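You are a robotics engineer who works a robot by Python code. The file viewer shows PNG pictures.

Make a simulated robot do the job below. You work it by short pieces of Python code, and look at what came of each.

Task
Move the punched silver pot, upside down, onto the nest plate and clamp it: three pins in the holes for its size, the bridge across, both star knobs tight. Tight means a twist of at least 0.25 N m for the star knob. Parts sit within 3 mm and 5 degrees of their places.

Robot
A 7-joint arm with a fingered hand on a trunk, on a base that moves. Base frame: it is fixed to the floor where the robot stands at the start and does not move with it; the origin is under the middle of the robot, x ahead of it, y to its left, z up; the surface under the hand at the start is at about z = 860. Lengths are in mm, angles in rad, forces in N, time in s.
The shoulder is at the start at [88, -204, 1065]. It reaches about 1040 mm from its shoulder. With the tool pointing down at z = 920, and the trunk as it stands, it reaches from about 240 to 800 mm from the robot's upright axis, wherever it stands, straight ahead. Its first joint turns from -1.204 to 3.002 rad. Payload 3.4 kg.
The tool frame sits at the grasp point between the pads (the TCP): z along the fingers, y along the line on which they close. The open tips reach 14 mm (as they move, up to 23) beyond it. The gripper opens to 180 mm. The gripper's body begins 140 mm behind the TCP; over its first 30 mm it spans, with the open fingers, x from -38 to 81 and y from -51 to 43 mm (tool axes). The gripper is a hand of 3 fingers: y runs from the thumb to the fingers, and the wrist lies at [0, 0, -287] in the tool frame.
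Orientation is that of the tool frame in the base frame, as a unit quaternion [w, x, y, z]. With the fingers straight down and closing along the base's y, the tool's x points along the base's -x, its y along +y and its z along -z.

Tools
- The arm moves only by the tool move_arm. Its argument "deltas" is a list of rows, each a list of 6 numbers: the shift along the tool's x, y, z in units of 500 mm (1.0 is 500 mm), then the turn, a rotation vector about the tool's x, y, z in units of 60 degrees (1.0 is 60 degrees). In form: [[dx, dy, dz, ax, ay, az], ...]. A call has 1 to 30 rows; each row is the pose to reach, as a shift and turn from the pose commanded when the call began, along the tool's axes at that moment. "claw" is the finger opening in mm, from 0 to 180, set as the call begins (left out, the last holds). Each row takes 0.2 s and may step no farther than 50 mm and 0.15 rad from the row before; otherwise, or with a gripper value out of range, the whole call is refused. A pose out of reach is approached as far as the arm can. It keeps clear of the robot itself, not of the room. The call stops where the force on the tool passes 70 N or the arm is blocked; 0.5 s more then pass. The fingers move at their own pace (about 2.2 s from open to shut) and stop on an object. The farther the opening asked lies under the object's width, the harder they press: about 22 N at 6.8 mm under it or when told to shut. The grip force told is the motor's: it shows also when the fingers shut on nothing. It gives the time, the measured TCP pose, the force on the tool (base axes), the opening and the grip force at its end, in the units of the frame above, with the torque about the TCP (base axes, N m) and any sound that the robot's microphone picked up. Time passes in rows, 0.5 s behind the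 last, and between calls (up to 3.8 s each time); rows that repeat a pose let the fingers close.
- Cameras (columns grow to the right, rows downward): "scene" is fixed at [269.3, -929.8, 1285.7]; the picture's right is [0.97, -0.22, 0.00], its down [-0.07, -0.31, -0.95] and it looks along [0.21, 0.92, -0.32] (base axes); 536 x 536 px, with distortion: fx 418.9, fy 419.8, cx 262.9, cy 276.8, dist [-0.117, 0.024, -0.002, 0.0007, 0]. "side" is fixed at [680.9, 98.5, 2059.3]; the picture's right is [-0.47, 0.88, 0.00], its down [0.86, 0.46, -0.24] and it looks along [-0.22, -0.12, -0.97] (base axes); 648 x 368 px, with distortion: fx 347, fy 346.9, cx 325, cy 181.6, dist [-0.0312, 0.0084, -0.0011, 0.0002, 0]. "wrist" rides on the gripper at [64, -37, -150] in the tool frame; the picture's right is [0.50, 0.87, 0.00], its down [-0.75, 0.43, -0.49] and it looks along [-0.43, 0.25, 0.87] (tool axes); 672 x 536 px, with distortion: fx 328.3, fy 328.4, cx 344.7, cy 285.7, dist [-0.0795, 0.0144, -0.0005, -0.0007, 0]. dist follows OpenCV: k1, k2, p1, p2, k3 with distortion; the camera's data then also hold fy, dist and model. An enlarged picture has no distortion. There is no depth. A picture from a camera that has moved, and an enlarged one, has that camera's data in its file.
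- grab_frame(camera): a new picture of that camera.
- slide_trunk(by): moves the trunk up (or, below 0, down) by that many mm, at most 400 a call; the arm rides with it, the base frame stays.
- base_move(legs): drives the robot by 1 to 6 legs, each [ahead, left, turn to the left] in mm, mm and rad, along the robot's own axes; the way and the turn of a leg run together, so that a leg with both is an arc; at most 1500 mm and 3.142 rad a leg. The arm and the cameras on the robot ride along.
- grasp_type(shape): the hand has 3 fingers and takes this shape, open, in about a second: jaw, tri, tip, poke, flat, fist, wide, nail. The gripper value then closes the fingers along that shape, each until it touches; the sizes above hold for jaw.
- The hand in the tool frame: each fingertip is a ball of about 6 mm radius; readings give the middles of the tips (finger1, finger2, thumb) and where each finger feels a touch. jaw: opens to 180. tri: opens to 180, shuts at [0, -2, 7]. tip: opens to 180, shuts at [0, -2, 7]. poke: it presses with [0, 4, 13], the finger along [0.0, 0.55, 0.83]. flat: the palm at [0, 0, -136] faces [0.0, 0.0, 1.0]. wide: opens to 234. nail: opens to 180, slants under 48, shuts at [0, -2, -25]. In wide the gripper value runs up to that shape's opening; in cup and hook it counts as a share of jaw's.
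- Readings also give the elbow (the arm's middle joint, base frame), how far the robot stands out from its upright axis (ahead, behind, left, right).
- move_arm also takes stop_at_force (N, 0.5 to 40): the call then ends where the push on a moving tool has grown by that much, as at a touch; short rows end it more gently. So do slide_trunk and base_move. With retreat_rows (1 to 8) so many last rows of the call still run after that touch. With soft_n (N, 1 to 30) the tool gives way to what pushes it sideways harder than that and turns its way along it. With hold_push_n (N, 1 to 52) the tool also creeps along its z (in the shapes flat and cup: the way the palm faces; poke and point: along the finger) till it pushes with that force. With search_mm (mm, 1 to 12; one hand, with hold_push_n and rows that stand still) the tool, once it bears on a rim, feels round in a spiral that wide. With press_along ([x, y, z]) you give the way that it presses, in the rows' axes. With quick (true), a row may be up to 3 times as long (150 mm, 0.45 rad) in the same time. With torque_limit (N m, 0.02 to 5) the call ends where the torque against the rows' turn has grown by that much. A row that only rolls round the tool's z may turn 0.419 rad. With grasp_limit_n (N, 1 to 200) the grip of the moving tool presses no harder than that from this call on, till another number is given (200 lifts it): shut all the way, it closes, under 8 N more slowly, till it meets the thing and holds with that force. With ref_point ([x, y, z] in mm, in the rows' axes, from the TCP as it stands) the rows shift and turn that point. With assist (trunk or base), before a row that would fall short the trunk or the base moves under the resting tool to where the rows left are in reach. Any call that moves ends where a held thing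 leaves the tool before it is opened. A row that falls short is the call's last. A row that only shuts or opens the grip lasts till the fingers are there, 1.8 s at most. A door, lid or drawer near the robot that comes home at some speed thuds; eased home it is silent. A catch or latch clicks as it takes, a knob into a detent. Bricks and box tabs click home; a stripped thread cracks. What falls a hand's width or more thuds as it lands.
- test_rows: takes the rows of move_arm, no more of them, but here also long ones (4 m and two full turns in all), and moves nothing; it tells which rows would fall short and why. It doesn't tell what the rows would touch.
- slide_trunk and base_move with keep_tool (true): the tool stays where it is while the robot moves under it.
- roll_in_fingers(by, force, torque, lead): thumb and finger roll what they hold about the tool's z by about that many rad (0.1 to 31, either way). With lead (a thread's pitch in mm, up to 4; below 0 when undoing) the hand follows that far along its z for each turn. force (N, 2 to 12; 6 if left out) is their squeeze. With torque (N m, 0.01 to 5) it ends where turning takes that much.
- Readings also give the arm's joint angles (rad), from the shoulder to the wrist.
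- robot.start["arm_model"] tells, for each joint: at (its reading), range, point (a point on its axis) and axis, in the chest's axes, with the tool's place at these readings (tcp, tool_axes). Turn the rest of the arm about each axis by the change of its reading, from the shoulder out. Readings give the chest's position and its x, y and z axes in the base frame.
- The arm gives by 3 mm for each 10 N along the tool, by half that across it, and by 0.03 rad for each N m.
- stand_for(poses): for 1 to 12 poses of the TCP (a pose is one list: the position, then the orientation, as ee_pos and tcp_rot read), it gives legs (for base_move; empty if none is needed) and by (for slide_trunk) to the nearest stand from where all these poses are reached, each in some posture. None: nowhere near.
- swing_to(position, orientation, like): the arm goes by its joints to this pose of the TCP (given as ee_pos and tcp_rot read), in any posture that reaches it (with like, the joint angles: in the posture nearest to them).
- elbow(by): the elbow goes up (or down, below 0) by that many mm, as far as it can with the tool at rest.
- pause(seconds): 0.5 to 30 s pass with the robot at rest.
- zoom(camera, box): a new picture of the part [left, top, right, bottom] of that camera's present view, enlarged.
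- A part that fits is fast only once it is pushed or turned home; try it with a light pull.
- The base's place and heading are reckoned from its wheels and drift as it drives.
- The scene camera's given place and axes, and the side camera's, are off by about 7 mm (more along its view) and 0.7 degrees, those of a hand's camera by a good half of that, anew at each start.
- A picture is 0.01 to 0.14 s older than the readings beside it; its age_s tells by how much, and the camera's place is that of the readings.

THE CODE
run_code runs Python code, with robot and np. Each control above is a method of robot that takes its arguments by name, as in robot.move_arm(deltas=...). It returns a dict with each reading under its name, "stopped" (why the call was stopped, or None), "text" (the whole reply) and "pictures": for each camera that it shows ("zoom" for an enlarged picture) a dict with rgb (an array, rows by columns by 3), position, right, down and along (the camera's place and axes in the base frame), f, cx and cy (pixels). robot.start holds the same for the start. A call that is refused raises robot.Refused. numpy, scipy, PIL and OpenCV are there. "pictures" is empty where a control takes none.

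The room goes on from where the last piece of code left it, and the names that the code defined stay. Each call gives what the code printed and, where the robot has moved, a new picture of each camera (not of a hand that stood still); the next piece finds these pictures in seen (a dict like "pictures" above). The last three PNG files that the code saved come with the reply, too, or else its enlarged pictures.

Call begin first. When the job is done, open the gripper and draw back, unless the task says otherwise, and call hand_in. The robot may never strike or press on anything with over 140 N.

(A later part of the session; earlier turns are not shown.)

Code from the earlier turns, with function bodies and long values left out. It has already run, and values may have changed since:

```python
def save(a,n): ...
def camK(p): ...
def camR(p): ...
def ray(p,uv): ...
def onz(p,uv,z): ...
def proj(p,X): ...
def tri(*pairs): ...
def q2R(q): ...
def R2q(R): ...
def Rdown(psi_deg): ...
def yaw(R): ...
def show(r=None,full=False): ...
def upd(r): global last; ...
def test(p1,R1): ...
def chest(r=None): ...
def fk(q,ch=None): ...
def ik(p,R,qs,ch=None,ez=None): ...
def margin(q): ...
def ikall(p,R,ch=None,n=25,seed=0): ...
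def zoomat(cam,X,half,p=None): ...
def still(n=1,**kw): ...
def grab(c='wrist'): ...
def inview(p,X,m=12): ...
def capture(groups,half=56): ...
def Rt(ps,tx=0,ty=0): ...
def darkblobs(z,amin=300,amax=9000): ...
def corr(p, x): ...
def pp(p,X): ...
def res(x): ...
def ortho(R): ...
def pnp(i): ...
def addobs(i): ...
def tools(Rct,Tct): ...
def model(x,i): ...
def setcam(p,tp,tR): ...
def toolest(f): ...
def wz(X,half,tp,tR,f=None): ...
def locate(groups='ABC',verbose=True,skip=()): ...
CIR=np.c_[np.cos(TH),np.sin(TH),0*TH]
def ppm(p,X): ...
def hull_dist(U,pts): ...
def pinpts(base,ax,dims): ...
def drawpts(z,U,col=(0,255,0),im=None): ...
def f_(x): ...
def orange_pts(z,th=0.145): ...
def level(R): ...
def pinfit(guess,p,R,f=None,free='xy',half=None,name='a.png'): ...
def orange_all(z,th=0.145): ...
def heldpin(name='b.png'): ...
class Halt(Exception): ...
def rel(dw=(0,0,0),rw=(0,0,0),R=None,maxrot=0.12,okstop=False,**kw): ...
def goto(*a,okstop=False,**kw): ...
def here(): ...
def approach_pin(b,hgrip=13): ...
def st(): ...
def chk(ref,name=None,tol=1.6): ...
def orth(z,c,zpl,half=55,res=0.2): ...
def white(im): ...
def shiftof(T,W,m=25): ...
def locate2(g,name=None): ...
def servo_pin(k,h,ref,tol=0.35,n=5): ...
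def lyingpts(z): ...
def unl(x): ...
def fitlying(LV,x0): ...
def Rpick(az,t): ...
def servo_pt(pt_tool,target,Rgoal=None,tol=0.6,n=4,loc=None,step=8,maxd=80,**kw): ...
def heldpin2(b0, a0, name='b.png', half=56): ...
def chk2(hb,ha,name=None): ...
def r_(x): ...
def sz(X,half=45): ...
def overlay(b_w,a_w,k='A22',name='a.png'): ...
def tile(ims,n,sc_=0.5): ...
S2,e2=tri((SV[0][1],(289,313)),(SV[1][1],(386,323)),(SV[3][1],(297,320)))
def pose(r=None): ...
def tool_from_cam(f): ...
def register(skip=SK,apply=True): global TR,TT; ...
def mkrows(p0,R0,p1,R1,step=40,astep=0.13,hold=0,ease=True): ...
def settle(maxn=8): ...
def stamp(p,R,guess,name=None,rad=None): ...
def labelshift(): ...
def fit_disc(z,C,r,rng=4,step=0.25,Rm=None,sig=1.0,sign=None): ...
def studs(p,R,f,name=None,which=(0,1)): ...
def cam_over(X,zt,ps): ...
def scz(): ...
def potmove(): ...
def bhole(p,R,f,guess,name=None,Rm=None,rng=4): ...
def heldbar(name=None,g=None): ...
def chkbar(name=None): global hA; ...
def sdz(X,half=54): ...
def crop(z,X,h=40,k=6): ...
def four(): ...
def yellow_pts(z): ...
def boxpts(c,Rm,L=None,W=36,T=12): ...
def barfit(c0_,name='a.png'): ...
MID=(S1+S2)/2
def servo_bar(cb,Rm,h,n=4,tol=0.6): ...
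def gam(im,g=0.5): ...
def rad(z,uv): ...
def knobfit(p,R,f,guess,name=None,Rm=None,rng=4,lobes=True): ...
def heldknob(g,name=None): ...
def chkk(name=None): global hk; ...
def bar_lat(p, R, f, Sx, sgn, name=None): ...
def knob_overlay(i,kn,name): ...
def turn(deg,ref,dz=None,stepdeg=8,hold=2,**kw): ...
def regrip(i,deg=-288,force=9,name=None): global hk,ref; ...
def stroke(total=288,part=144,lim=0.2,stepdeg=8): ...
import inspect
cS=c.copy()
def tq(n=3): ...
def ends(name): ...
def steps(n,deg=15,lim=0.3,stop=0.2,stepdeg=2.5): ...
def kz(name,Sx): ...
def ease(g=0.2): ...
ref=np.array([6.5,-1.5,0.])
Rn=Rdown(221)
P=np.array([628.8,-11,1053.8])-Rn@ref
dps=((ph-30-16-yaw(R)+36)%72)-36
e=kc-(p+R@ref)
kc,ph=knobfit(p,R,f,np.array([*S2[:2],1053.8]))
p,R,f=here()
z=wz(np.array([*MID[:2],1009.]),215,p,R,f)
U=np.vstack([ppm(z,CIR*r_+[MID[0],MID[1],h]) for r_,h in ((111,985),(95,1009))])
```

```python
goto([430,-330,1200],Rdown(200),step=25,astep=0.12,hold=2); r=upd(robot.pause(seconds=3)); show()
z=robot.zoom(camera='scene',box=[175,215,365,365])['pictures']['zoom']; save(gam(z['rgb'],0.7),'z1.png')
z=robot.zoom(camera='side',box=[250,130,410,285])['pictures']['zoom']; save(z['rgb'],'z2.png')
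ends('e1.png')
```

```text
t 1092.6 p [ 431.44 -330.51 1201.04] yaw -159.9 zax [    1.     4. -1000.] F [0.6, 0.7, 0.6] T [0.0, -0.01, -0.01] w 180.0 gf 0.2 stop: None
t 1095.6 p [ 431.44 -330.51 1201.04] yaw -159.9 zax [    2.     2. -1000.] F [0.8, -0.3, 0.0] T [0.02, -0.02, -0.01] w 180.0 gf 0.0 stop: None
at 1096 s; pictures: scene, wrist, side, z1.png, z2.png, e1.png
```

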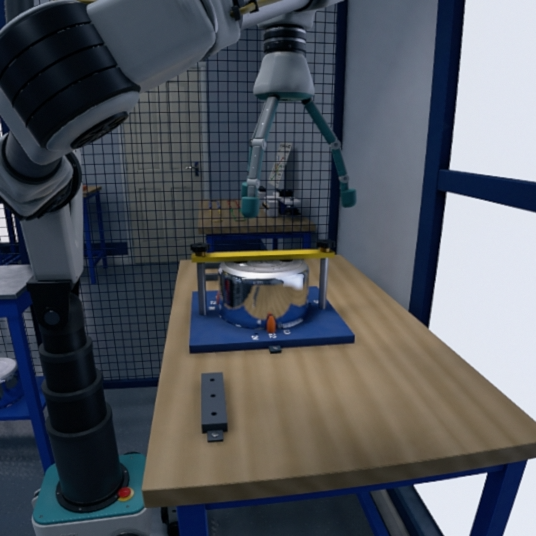

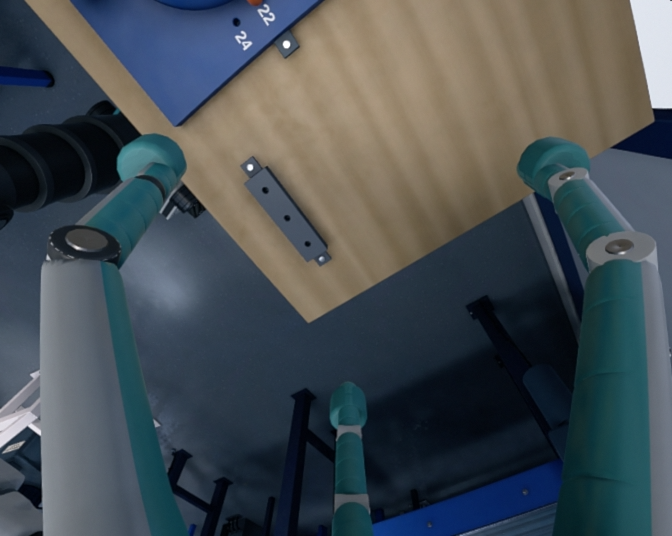

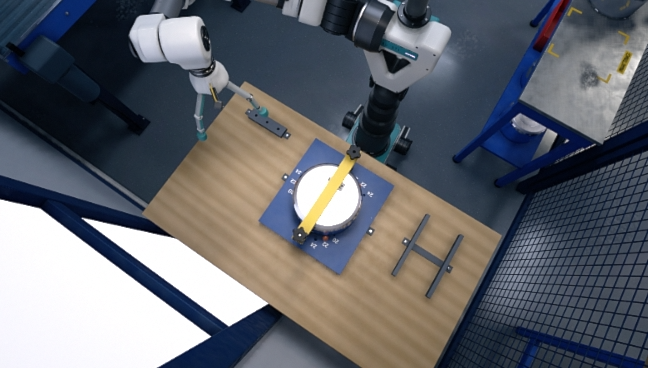

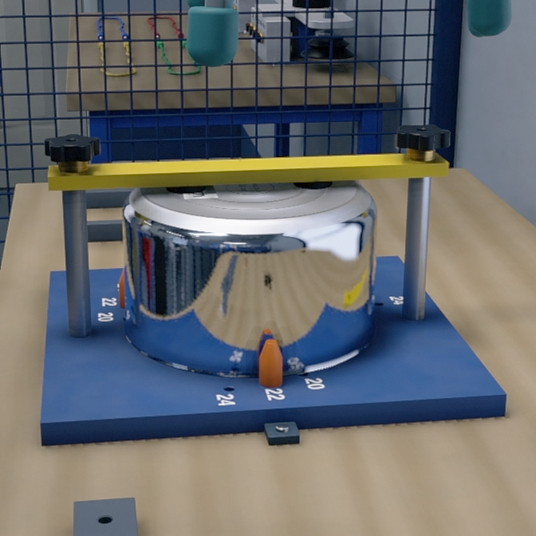

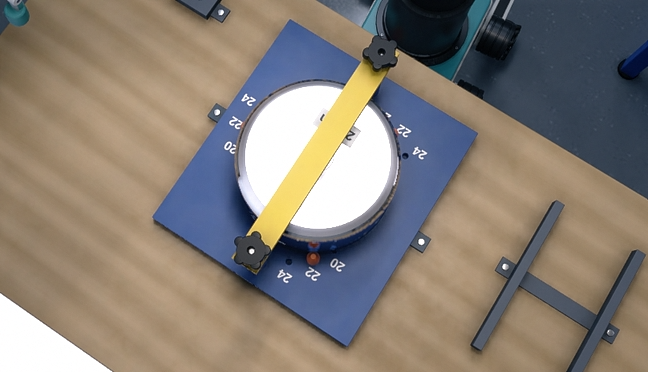

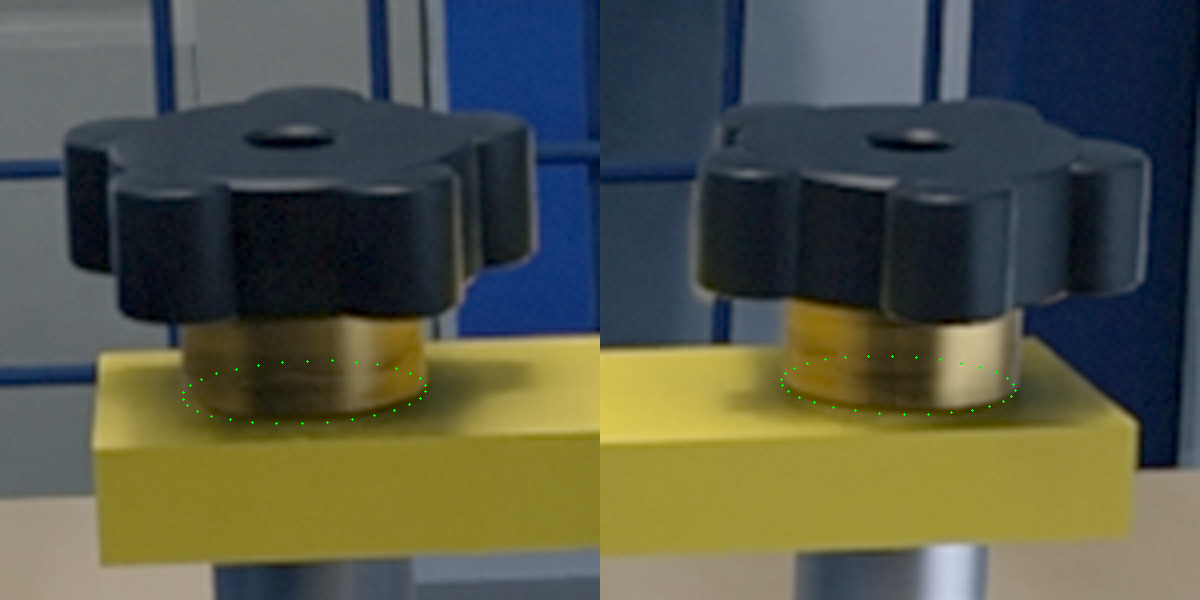

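Request:
hand_in()

```text
Handed in.
```

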